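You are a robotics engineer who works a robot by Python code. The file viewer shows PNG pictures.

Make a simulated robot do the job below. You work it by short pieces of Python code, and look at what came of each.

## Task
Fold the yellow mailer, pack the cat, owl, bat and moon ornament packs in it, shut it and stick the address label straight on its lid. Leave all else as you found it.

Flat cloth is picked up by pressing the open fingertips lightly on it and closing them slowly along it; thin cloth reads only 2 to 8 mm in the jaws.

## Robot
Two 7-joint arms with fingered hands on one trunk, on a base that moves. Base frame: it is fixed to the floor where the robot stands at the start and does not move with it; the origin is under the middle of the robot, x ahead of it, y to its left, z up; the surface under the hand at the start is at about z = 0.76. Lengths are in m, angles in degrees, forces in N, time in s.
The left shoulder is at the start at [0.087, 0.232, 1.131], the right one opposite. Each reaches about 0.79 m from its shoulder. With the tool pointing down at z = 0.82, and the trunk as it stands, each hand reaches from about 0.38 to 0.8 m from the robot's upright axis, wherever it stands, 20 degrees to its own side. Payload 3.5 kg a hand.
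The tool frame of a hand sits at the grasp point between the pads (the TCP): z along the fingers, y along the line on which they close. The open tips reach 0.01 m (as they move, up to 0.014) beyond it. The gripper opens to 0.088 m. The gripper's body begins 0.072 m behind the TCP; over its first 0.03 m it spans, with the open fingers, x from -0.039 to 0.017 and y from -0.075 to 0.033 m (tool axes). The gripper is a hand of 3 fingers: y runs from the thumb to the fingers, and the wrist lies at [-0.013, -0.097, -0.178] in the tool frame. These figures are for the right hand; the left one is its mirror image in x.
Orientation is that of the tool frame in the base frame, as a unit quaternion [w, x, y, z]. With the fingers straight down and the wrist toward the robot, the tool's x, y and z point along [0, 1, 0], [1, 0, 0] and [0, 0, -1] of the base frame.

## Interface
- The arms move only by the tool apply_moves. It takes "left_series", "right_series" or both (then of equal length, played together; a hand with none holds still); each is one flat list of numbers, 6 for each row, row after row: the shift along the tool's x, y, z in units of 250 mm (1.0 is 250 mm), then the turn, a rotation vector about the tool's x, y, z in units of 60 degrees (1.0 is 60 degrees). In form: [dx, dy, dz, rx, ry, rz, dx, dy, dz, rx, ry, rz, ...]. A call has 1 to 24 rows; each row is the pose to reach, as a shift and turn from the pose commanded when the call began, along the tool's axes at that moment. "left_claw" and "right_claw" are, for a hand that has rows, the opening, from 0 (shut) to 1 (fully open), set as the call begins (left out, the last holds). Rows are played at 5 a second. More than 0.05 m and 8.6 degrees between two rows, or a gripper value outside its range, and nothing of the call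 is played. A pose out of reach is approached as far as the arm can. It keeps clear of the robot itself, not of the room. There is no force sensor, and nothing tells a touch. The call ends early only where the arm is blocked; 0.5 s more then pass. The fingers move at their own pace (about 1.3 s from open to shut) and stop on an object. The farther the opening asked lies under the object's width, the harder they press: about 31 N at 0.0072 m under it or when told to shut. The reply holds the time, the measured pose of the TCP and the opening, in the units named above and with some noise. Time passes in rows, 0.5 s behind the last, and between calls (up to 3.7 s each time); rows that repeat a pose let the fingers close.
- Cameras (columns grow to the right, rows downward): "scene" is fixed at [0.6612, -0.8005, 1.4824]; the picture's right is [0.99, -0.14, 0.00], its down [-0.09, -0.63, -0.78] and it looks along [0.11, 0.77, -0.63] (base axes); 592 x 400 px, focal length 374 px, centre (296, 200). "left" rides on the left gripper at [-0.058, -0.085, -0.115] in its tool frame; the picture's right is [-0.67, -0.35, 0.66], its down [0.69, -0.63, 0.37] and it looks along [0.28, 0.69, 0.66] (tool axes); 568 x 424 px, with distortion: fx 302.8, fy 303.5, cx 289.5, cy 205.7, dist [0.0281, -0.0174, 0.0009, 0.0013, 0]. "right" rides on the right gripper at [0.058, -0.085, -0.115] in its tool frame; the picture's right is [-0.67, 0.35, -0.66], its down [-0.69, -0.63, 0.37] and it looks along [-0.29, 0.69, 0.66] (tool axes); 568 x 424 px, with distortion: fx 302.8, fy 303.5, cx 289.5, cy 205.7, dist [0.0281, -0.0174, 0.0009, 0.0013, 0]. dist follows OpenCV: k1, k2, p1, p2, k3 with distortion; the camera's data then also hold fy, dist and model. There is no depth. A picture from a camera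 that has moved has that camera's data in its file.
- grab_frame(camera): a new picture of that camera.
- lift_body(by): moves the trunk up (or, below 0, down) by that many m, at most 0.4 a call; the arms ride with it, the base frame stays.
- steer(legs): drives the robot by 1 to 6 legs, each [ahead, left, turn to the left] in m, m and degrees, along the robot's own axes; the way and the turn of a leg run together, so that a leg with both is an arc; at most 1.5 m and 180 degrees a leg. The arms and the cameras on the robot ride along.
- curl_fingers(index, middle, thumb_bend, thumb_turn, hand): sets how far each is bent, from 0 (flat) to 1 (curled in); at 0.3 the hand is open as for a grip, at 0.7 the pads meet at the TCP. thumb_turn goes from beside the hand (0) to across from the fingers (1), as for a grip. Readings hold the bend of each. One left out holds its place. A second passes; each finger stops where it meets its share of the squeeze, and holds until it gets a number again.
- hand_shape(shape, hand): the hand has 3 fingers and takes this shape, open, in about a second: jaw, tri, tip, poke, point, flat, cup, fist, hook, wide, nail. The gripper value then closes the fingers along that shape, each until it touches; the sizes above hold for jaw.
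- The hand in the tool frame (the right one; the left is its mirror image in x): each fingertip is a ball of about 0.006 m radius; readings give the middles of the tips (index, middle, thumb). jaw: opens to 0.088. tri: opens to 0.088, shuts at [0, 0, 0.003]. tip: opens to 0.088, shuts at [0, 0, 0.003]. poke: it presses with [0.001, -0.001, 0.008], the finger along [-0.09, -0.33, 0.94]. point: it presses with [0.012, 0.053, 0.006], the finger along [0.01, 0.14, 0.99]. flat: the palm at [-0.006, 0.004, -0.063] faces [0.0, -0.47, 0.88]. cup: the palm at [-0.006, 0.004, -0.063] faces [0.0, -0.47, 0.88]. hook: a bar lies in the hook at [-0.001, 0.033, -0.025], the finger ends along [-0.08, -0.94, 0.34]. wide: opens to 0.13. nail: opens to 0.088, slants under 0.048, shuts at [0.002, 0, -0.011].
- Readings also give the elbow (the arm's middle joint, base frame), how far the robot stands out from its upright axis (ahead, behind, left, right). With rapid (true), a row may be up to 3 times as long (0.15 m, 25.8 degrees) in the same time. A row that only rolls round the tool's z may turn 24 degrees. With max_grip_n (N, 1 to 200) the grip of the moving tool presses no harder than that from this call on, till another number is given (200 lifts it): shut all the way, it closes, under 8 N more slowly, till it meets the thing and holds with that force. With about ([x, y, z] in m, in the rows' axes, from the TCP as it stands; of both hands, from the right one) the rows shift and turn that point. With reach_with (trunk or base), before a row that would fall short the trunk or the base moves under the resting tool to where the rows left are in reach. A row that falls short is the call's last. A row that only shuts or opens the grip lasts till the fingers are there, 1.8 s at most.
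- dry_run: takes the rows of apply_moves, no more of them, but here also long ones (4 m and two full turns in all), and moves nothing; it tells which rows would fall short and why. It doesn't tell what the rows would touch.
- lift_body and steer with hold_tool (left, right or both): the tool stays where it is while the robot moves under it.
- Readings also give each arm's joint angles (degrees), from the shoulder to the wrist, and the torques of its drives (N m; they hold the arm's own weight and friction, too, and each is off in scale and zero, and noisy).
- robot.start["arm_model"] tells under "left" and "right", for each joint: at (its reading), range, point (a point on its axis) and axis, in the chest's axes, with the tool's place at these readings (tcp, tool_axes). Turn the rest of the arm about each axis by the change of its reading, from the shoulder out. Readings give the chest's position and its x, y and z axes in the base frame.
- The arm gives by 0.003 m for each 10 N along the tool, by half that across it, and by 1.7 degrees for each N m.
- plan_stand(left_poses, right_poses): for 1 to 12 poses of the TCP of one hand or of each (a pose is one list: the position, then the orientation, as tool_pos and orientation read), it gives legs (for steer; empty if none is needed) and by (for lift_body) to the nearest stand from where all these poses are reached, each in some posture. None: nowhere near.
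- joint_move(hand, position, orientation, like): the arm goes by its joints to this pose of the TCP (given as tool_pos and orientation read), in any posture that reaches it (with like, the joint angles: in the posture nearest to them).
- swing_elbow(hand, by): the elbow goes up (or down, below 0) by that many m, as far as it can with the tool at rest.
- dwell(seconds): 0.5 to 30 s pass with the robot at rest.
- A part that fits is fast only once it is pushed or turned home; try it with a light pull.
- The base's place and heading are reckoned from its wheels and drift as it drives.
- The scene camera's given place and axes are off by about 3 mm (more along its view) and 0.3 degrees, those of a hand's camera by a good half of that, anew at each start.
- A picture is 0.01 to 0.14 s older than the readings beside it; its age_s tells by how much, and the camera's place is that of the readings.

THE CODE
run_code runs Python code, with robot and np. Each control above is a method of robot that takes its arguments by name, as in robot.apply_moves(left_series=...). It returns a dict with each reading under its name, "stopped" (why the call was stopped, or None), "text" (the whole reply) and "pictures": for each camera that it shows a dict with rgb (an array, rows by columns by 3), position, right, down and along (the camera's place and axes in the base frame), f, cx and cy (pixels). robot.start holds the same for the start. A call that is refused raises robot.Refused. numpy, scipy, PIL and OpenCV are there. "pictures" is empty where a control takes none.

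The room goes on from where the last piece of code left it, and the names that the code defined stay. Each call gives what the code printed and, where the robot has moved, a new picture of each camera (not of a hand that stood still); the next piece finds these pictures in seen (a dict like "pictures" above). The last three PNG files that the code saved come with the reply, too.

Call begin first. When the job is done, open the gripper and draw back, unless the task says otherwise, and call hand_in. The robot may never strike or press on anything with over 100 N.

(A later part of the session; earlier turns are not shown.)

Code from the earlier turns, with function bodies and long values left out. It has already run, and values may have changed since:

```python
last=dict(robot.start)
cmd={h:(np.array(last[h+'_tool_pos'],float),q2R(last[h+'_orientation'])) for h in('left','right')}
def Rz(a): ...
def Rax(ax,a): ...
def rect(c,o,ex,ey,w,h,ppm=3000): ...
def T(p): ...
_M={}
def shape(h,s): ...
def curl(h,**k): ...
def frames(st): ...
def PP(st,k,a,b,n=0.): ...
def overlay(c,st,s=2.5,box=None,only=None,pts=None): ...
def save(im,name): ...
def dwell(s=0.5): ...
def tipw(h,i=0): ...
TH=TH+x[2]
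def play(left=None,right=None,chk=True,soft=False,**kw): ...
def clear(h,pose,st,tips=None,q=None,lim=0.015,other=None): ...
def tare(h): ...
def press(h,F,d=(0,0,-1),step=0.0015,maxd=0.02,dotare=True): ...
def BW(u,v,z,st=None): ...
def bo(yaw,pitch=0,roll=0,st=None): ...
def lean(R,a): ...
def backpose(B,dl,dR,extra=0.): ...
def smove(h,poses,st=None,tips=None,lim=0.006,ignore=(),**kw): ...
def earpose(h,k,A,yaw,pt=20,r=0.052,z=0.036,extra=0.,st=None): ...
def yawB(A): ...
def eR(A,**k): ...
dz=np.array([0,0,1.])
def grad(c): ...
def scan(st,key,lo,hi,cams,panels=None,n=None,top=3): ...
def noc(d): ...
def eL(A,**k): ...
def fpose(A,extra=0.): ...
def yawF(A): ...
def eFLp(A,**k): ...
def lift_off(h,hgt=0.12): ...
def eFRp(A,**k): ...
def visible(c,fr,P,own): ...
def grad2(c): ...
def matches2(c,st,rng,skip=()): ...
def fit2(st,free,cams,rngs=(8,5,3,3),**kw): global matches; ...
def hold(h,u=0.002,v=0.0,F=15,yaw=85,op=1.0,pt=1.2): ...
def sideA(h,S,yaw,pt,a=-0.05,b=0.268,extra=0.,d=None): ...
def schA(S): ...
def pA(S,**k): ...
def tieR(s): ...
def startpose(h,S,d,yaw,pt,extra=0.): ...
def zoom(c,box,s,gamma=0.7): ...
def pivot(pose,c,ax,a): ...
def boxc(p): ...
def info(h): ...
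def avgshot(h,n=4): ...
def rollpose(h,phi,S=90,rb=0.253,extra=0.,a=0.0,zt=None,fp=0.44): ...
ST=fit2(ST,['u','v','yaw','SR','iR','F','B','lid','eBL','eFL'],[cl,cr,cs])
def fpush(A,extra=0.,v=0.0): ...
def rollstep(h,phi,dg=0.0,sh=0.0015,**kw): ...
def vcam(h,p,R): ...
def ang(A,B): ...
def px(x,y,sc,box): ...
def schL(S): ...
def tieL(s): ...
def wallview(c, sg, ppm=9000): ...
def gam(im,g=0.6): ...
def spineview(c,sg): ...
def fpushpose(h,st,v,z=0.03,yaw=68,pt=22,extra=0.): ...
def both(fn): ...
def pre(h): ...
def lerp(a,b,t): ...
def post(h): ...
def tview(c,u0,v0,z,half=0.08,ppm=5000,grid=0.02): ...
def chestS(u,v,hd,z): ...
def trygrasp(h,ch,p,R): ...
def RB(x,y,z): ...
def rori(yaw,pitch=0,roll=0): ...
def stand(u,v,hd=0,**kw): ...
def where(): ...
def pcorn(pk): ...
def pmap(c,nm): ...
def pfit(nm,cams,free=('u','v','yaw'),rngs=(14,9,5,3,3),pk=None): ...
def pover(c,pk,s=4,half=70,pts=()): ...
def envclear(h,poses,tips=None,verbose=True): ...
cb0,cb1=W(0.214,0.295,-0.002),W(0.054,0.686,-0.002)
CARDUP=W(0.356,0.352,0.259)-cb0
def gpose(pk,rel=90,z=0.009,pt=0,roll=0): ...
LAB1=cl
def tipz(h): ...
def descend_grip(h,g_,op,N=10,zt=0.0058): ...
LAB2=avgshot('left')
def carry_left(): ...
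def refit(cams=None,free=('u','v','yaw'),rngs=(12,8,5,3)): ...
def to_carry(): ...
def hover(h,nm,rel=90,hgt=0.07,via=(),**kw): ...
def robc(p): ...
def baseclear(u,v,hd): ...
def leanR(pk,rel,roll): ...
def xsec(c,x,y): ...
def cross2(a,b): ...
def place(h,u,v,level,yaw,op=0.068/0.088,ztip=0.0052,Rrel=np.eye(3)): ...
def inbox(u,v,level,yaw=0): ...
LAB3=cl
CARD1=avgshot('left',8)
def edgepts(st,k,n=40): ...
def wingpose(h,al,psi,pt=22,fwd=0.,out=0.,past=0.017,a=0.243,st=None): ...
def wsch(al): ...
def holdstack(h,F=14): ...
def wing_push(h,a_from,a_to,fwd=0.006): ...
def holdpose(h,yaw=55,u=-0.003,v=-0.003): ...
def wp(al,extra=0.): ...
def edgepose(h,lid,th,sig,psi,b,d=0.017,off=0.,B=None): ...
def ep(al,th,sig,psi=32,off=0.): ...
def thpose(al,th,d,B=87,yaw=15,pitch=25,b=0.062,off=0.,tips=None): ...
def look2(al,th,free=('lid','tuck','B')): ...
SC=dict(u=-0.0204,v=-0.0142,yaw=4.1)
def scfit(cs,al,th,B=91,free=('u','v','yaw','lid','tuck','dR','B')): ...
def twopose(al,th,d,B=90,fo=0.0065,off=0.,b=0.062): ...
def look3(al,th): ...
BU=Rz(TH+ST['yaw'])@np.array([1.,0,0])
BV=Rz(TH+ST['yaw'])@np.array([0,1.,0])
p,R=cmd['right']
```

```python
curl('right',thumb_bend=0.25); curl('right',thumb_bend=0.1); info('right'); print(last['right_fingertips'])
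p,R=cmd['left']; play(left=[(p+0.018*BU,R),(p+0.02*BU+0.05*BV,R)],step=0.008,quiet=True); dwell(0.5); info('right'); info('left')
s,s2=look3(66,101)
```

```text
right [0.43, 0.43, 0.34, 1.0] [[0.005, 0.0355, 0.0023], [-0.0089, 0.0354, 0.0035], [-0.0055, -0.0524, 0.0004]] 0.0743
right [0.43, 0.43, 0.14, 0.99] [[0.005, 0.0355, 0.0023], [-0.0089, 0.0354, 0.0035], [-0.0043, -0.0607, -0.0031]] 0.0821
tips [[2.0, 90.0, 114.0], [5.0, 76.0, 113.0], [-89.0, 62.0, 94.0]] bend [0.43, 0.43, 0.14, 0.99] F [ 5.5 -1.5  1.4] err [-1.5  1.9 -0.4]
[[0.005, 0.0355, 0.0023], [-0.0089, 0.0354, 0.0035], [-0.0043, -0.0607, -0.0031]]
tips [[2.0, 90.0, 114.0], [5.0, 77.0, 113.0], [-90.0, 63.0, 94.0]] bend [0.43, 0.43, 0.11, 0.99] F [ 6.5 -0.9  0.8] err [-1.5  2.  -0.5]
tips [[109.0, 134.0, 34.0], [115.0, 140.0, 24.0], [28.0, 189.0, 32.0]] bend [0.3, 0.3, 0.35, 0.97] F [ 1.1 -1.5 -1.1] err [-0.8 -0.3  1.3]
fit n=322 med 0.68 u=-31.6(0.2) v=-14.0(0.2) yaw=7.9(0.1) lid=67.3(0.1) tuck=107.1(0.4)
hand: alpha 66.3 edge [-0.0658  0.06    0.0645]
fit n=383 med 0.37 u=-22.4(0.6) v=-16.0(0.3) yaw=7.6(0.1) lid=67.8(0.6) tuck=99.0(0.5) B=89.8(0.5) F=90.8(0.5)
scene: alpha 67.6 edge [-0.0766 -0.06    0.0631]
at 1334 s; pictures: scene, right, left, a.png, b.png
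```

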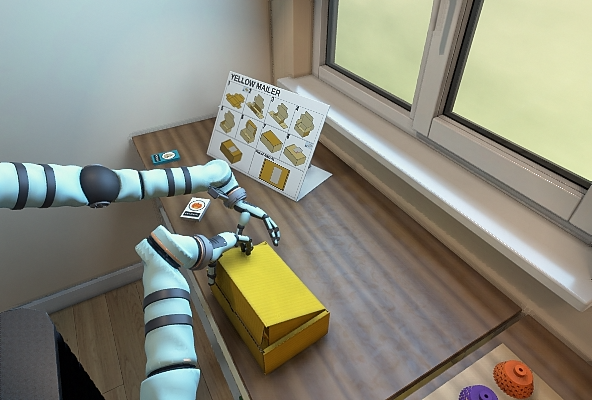

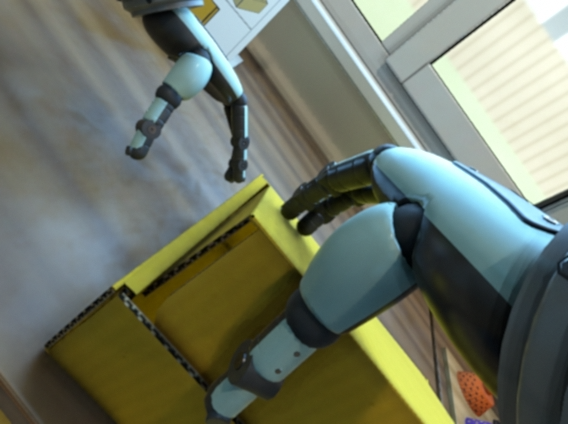

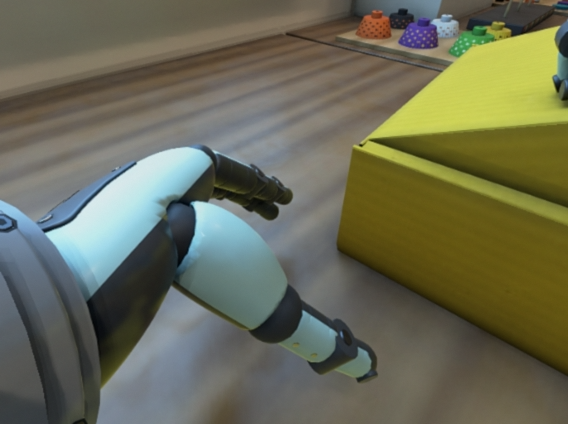

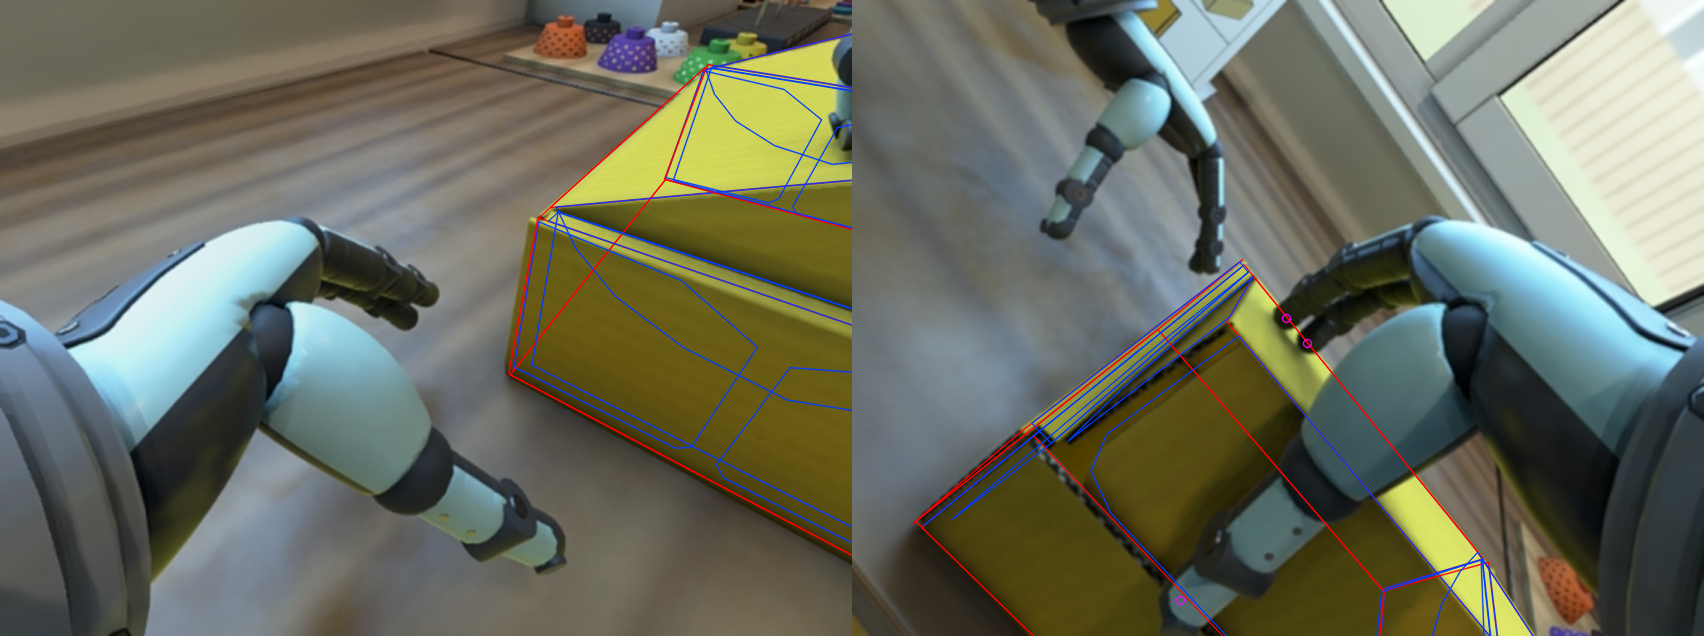

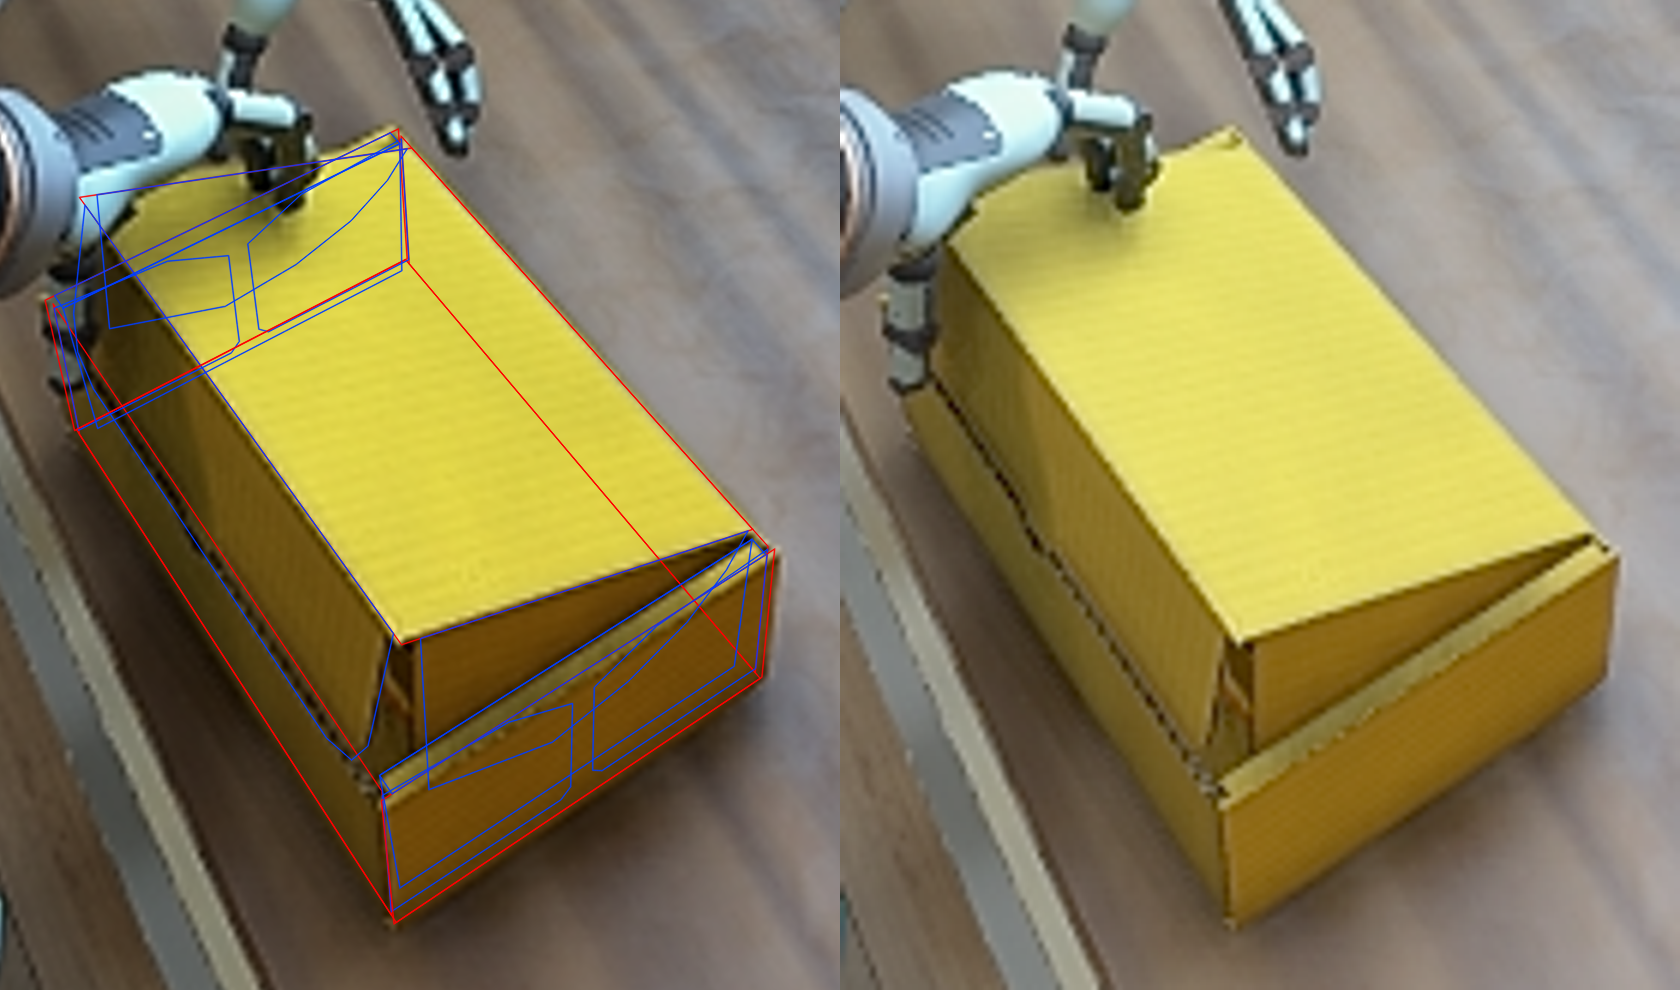

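```python
ST.update(u=-0.0312,v=-0.014,yaw=7.5,B=89.5,lid=67.7,tuck=100,dL=90,dR=90)
BU=Rz(TH+ST['yaw'])@np.array([1.,0,0]); BV=Rz(TH+ST['yaw'])@np.array([0,1.,0])
p,R=cmd['right']; tl=np.array(last['right_fingertips'][1]); Rl,t=frames(ST)['lid']; loc=(p+R@tl-t)@Rl; print(loc)
seq=[]; tips=np.array(last['right_fingertips'])
for al in (72,77,82,87,90):
    s=dict(ST,lid=al+0.5,tuck=np.interp(al,[67,90],[100,88])); f_=(al-67)/23
    R2=Rax(BV,-8*f_)@R; c_=PP(s,'lid',loc[0]+0.002*f_,loc[1],loc[2]); po=(c_-R2@tl,R2); seq.append(po)
    print(al,boxc(c_).round(4),clear('right',po,s,tips,None,0.012))
tare('right')
play(right=seq,step=0.004,dang=2,quiet=True); dwell(0.5); info('right')
s,s2=look3(89,89)
```

```text
[ 0.22968684  0.07442591 -0.00812187]
72 [0.0055 0.0744 0.1073] {'middle-lid': 1, 'index-lid': 1, 'thumb-lid': 6, 'thumb-tuck': 6, 'thumb-F': 10}
77 [0.0026 0.0744 0.1011] {'middle-lid': 1, 'index-lid': 1, 'thumb-lid': 8, 'thumb-tuck': 8, 'thumb-F': 10}
82 [0.0003 0.0744 0.0946] {'middle-lid': 1, 'index-lid': 2, 'thumb-F': 9, 'thumb-lid': 11, 'thumb-tuck': 11}
87 [-0.0015  0.0744  0.0879] {'middle-lid': 1, 'index-lid': 2, 'thumb-F': 9}
90 [-0.0023  0.0744  0.0838] {'middle-lid': 1, 'index-lid': 2, 'thumb-F': 9}
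tips [[-6.0, 91.0, 86.0], [-3.0, 77.0, 87.0], [-97.0, 64.0, 55.0]] bend [0.43, 0.41, 0.09, 0.99] F [ 1.1 -1.3  3.3] err [-2.3  2.8  1.9]
fit n=379 med 0.62 u=-33.4(0.2) v=-13.8(0.1) yaw=7.4(0.1) lid=89.0(0.1) tuck=159.1(54.9)
hand: alpha 88.0 edge [-0.0037  0.06    0.0539]
fit n=344 med 0.51 u=-22.1(0.7) v=-16.0(0.4) yaw=7.4(0.2) lid=88.9(1.2) tuck=102.7(8.0) B=91.2(0.6) F=91.4(0.6)
scene: alpha 90.0 edge [-0.0571 -0.06    0.0066]
at 1340 s; pictures: scene, right, a.png, b.png
```

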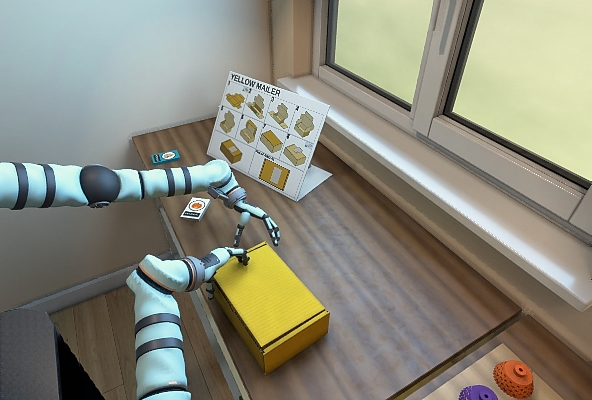

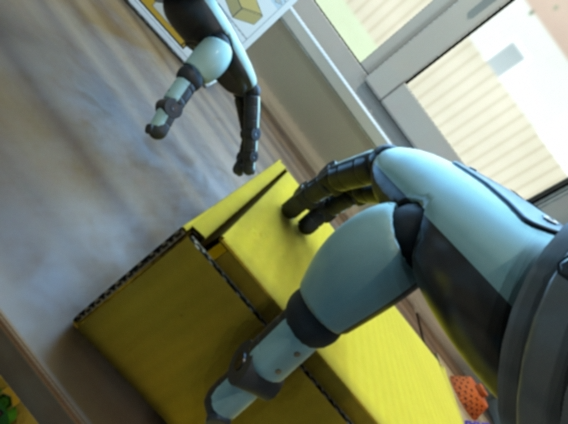

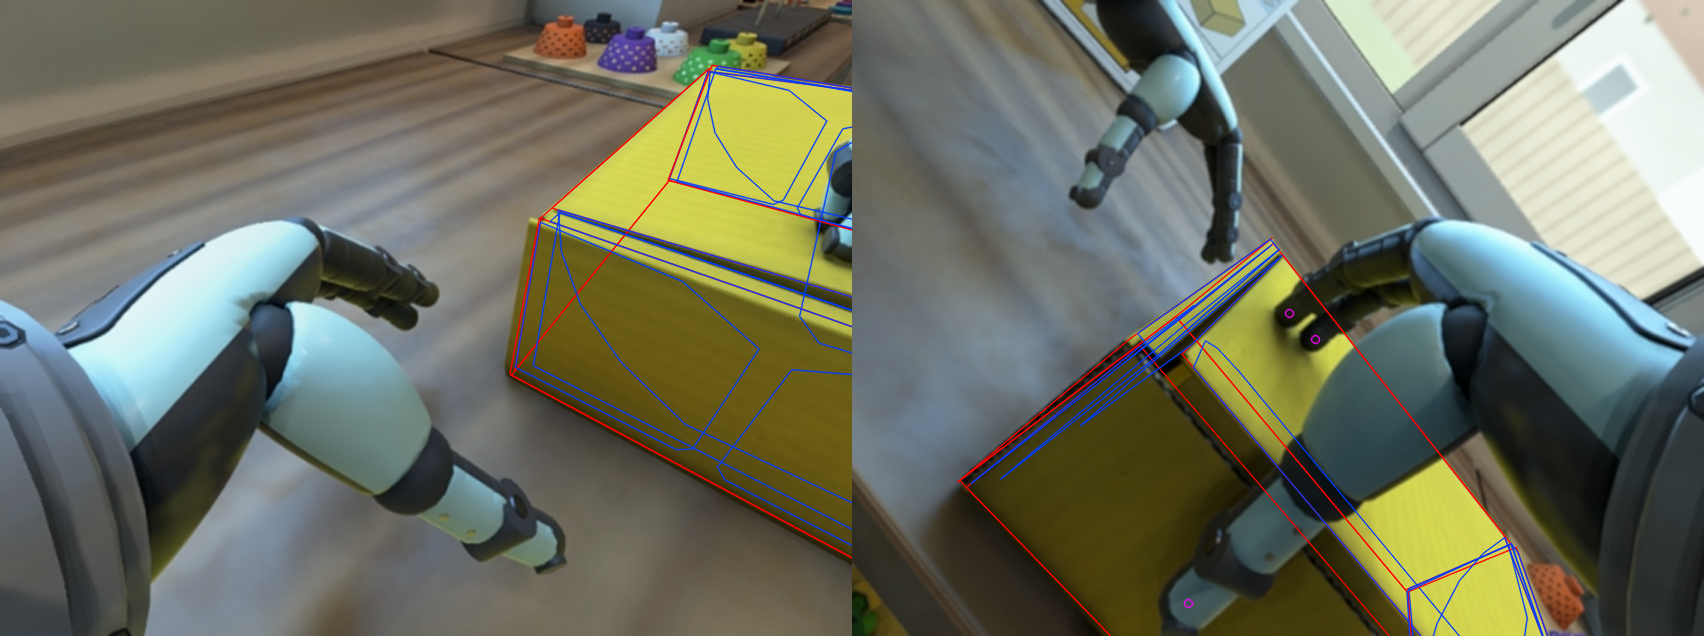

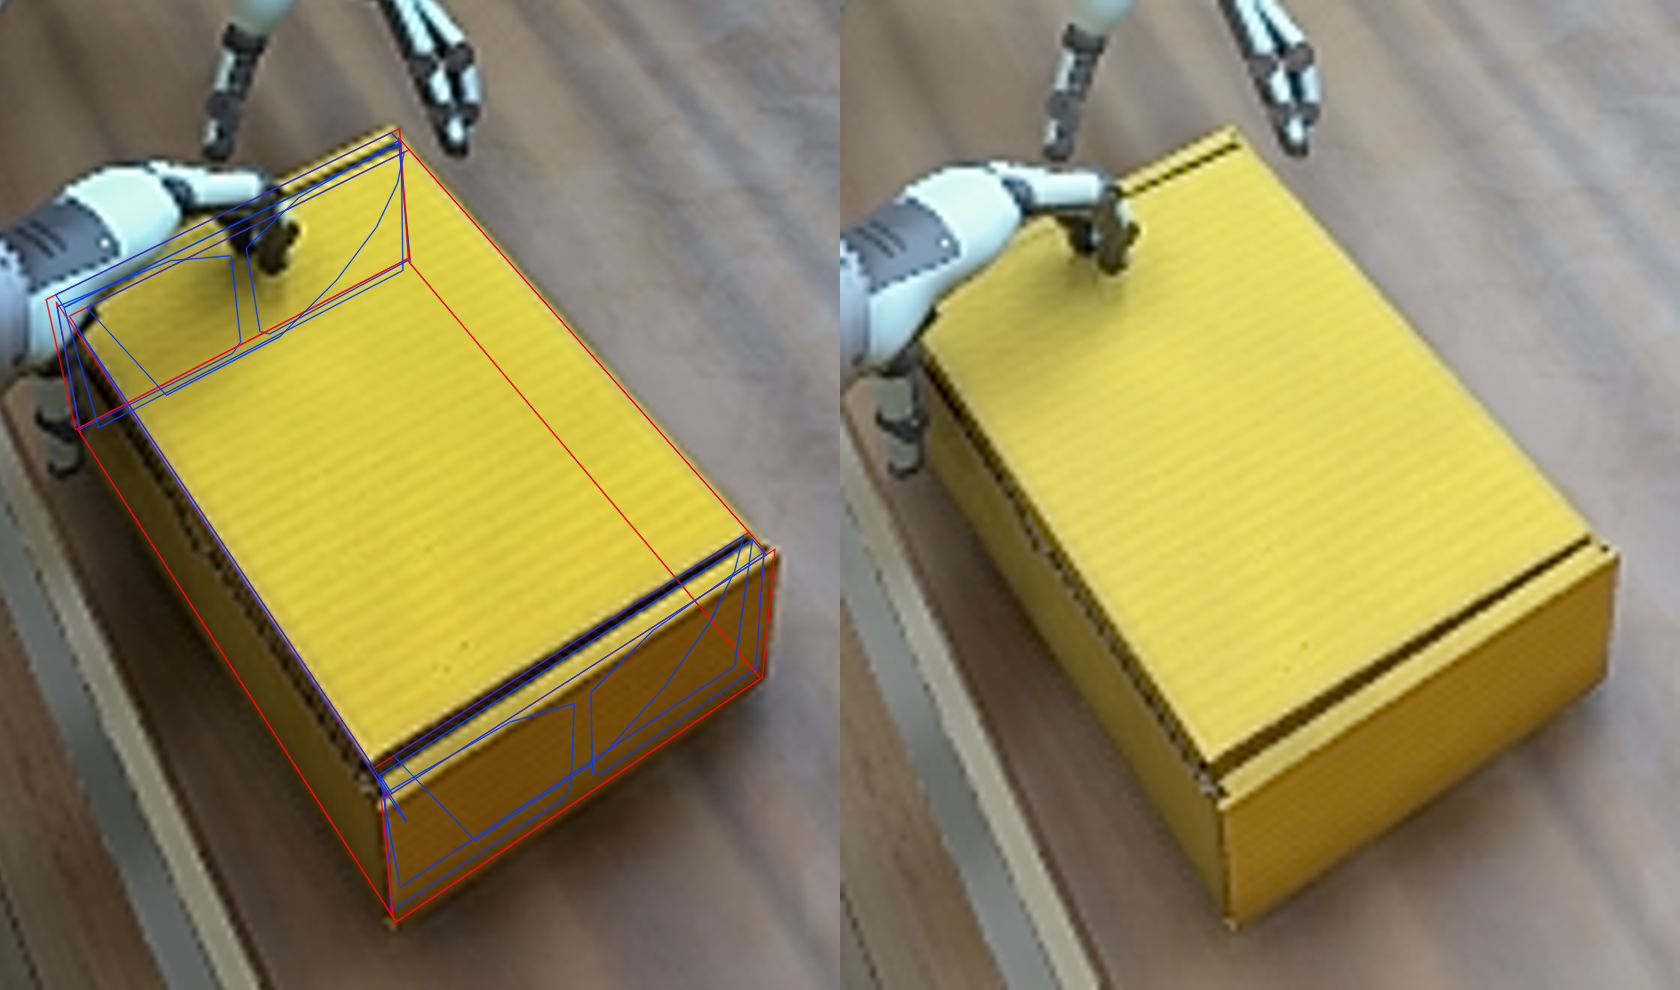

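```python
ST.update(u=-0.0325,lid=89,tuck=88)
press('right',9,step=0.001,maxd=0.012); info('right'); dwell(20); info('right')
c=avgshot('left',2); cr=avgshot('right',3); cs=avgshot('scene',4)
s=fit2(dict(ST,lid=91),['u','v','yaw','lid','B'],[c,cr],rngs=(9,6,4,3)); print(s['B']+s['lid']-90)
save(np.hstack([overlay(c,s,1.5,only=('base','F','SL','lid','pL')),zoom(cr,(0,0,568,424),1.5)]),'a.png'); save(zoom(cs,(200,220,340,385),6),'b.png')
```

```text
press right moved 12.0 mm F [-3.  -1.2  8. ] cmd [-0.0782  0.0571  0.0612] meas [-0.0797  0.0586  0.0673] [[0.0049, 0.0369, 0.0031], [-0.0088, 0.0388, 0.0016], [-0.0036, -0.0626, -0.0044]]
tips [[-4.0, 90.0, 79.0], [-0.0, 77.0, 81.0], [-95.0, 63.0, 47.0]] bend [0.42, 0.4, 0.09, 0.99] F [-3.1 -0.8  8. ] err [-1.3  1.6  6.1]
tips [[-2.0, 91.0, 78.0], [0.0, 78.0, 81.0], [-95.0, 64.0, 44.0]] bend [0.41, 0.39, 0.1, 0.99] F [-5.  -0.6  5.2] err [-1.9  2.4  3.6]
fit n=350 med 0.36 u=-34.9(0.3) v=-14.4(0.1) yaw=6.9(0.1) lid=93.9(0.3) B=86.8(0.2)
90.67062555120879
at 1369 s; pictures: scene, right, a.png, b.png
```

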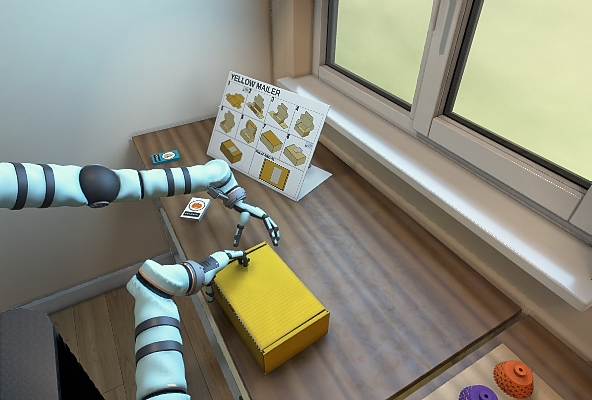

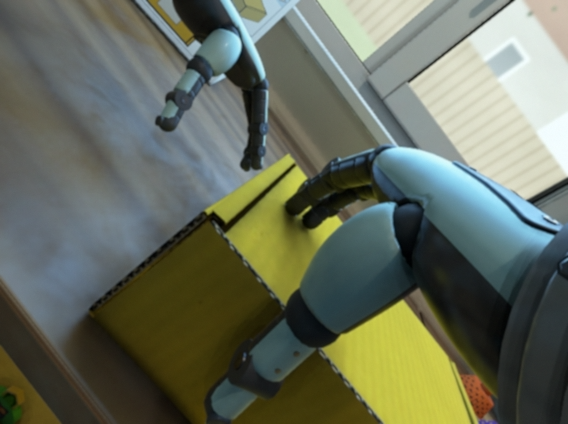

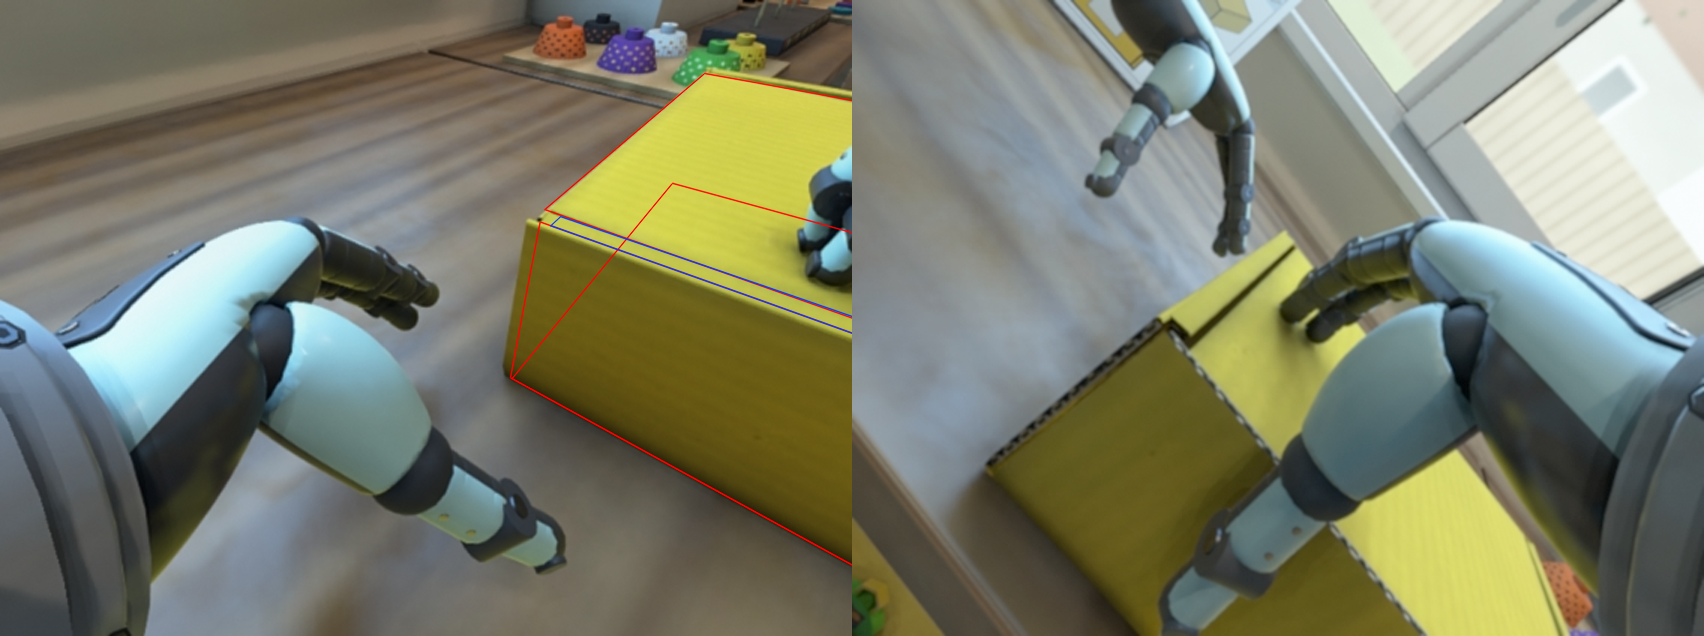

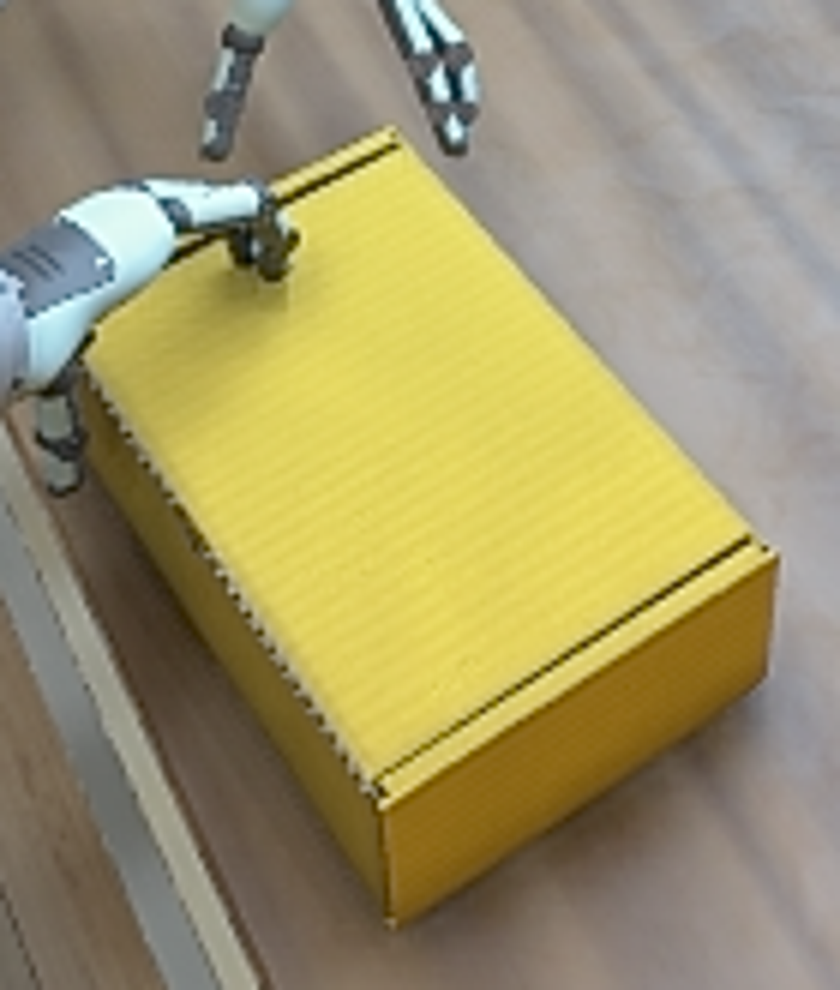

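```python
dwell(30)
p,R=cmd['right']; play(right=[(p+0.025*dz,R)],step=0.0015,quiet=True); dwell(2); info('right')
c=avgshot('left',2); cr=avgshot('right',3); cs=avgshot('scene',4)
s=fit2(dict(ST,lid=90),['u','v','yaw','lid','B'],[c,cr],rngs=(9,6,4,3)); print(s['B']+s['lid']-90)
save(np.hstack([overlay(c,s,1.5,only=('base','F','SL','lid','pL')),zoom(cr,(0,0,568,424),1.5)]),'a.png'); save(zoom(cs,(200,220,340,385),6),'b.png')
```

```text
tips [[-2.0, 91.0, 101.0], [3.0, 77.0, 103.0], [-94.0, 64.0, 68.0]] bend [0.41, 0.39, 0.11, 0.99] F [-0.3  1.1 -3.2] err [-0.3  2.6  1.1]
fit n=356 med 0.66 u=-34.6(0.3) v=-15.4(0.1) yaw=6.9(0.1) lid=89.1(0.4) B=88.3(0.3)
87.39306880448521
at 1408 s; pictures: scene, right, a.png, b.png
```

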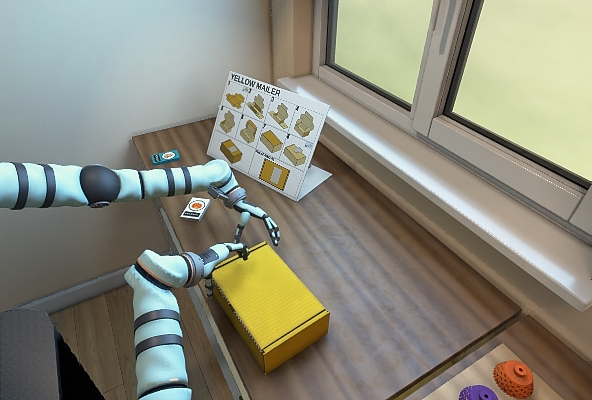

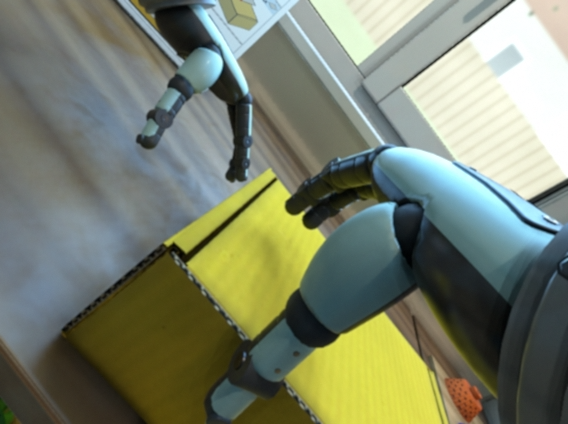

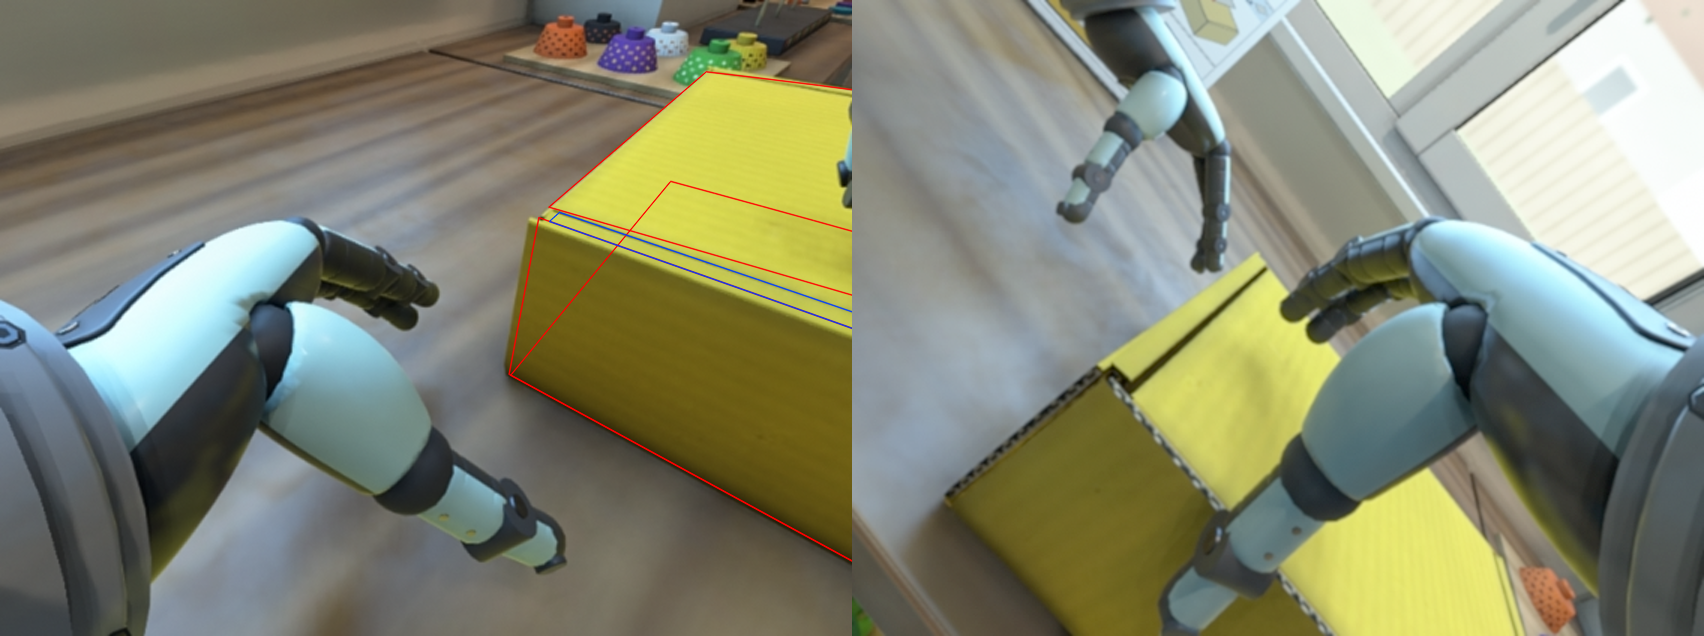

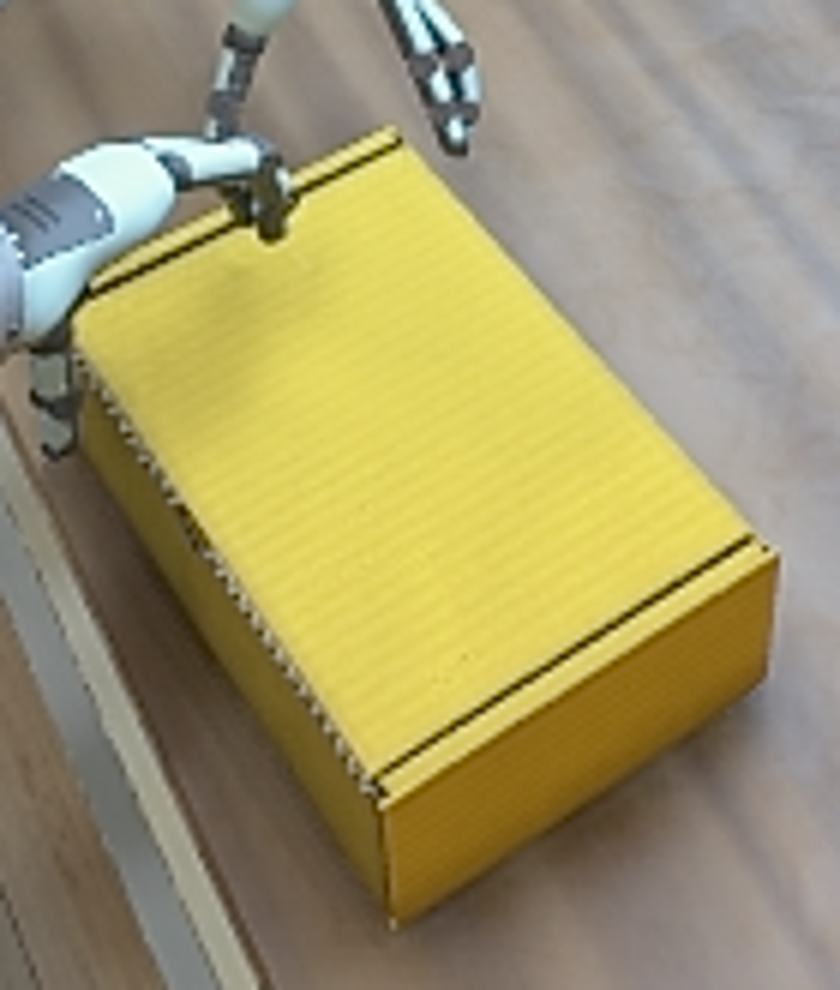

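```python
ST.update(u=-0.0335,v=-0.0145,yaw=7.0,B=89.5,lid=90.5,tuck=88)
p,R=cmd['right']; smove('right',[(p+0.06*dz,R),(BW(-0.12,-0.08,0.16),bo(15,15))],lim=0.004,quiet=True)
shape('right','jaw')
p,R=cmd['left']; smove('left',[(p+0.03*BV+0.05*dz,R),(BW(-0.06,0.22,0.17),bo(-30,15))],lim=0.004,quiet=True)
save(zoom(CARD1,(0,0,568,424),2.5),'a.png')
save(np.hstack([zoom(LAB1,(0,0,568,424),1.5),zoom(LAB2,(0,0,568,424),1.5)]),'b.png')
save(zoom(LAB3,(0,0,568,424),2),'c.png')
```

```text
right jaw [0.31, 0.3, 0.32, 0.98] [[0.0058, 0.0483, 0.0024], [-0.0092, 0.0502, 0.0029], [0.0001, -0.0505, 0.0008]] 0.0848
at 1416 s; pictures: scene, right, left, a.png, b.png, c.png
```

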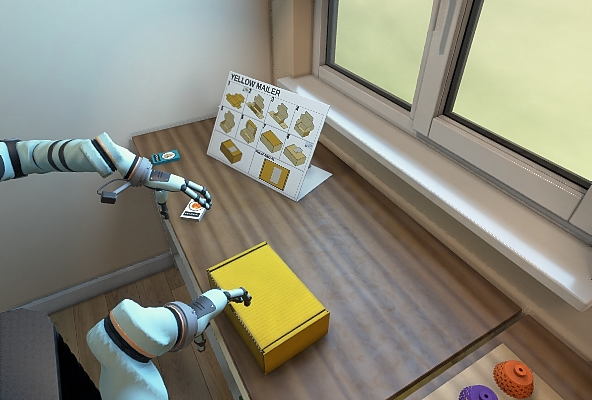

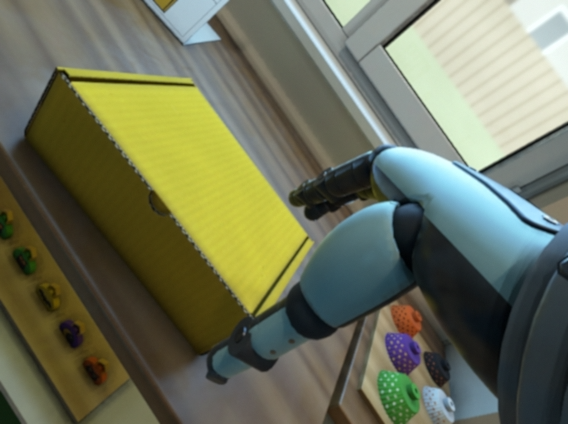

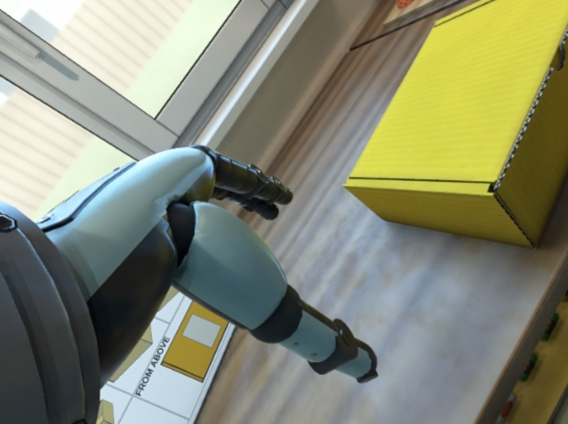

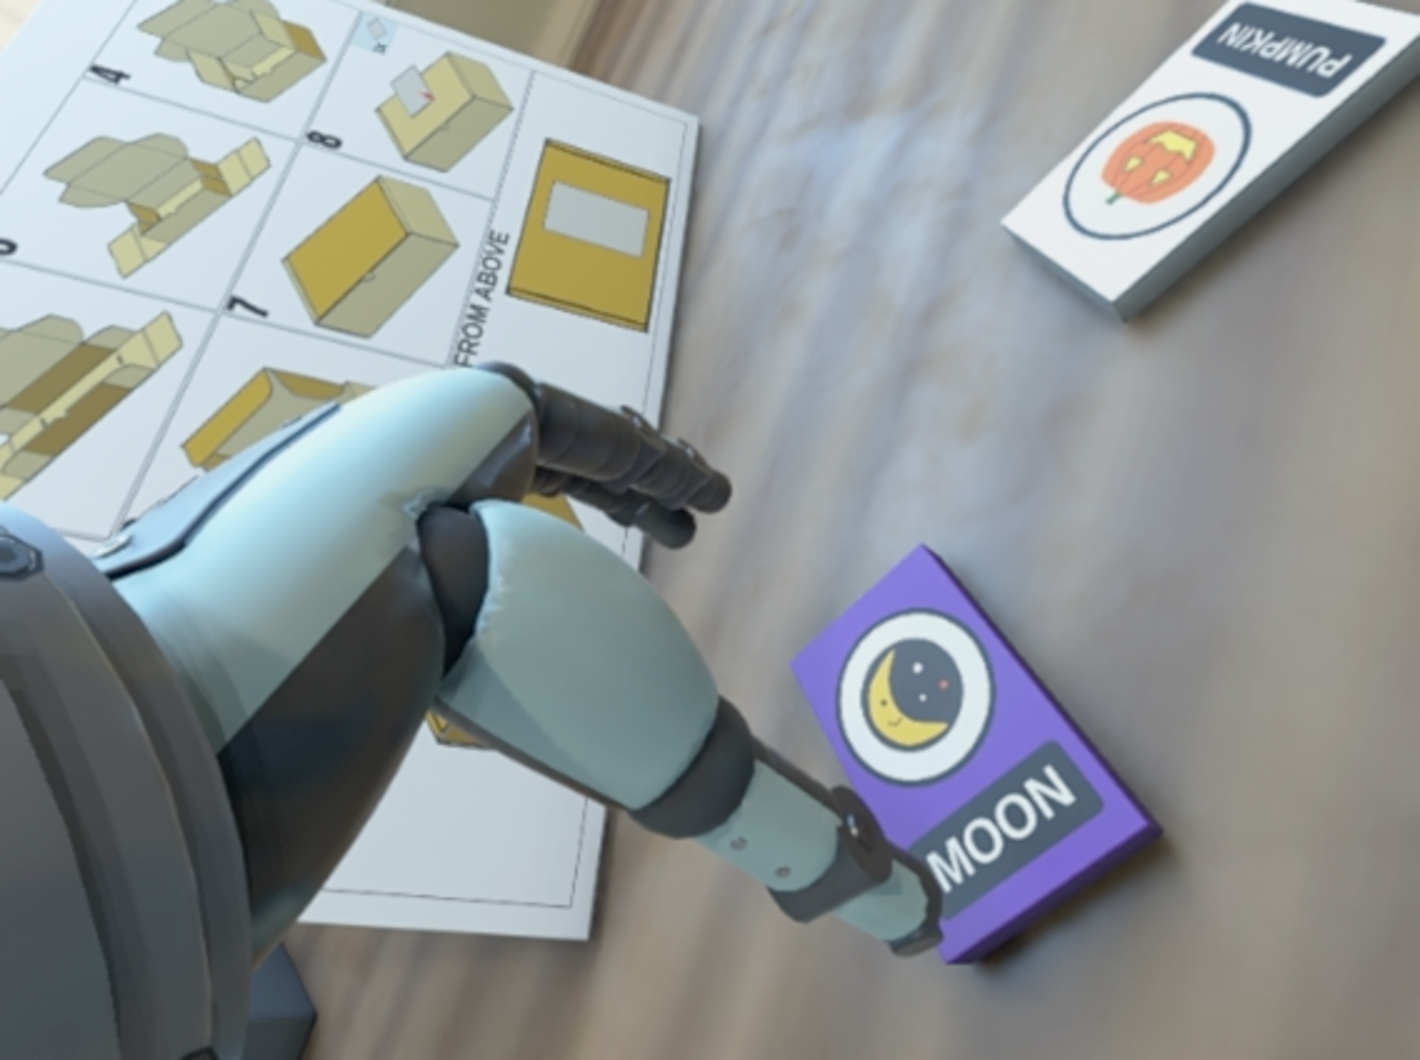

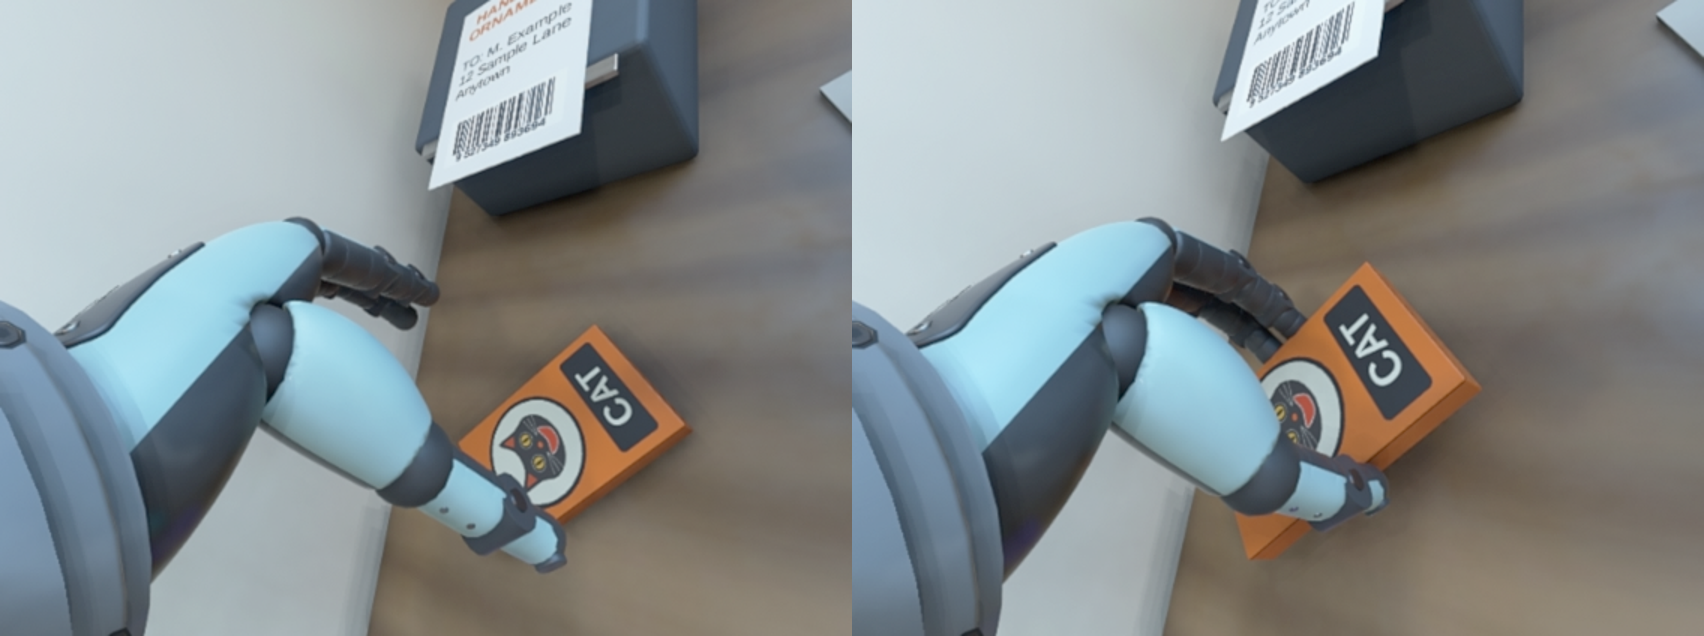

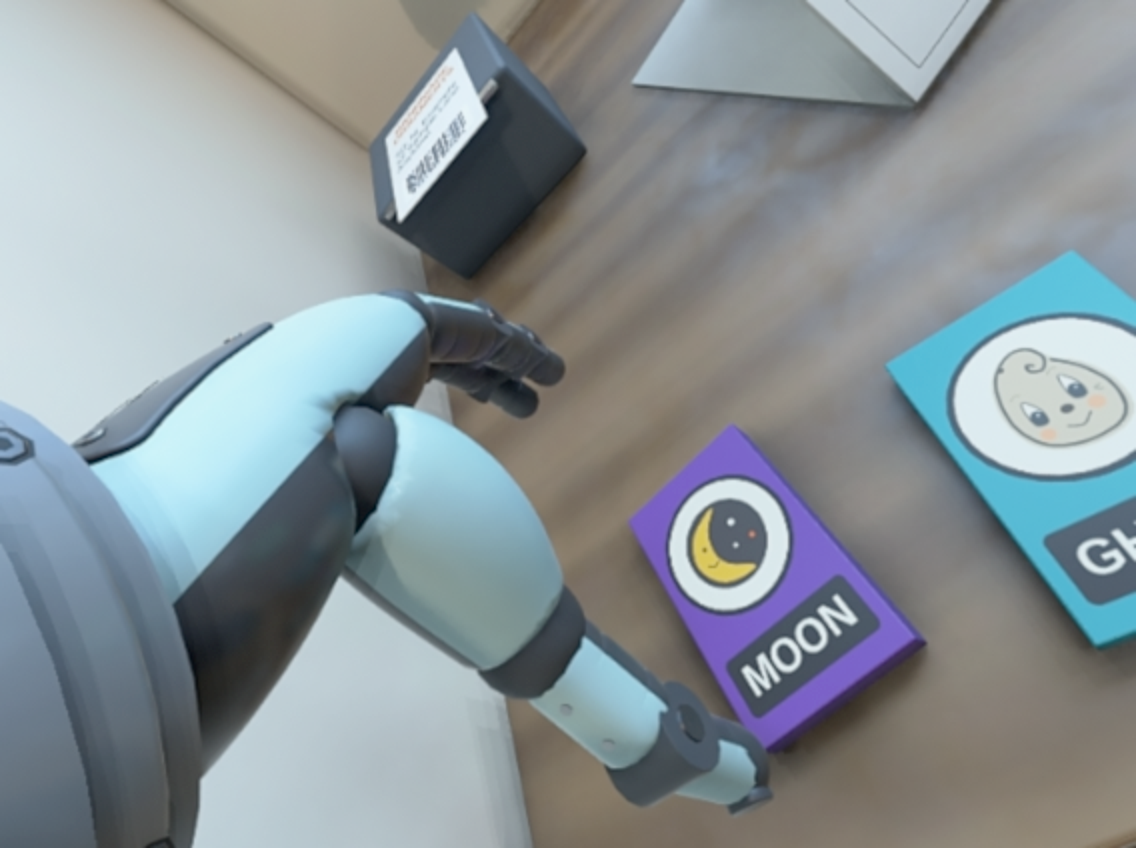

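```python
print(T(cb0),T(cb1),CARDUP,np.linalg.norm(cb1-cb0),np.linalg.norm(CARDUP))
e1=(cb1-cb0)/np.linalg.norm(cb1-cb0); e2=CARDUP/np.linalg.norm(CARDUP); Lc=np.linalg.norm(cb1-cb0)
if T(cb0)[1]<T(cb1)[1]: o=cb1; ex=-e1
else: o=cb0; ex=e1
im=rect(CARD1,o+ex*0.20+e2*0.215,ex,-e2,0.23,0.22,5000); save(im,'a.png')
for k in ('left','right'): print(_M[k]['lo'],_M[k]['hi'])
```

```text
[ 0.214  0.295 -0.002] [ 0.054  0.686 -0.002] [0.114356   0.10166467 0.261     ] 0.4224701172864183 0.3025458642916807
[ -66.  -23. -147.    2. -164. -164. -172.] [170. 147. 147. 144. 164. 164. 172.]
[ -66.  -23. -147.    2. -164. -164. -172.] [170. 147. 147. 144. 164. 164. 172.]
at 1416 s; pictures: a.png
```

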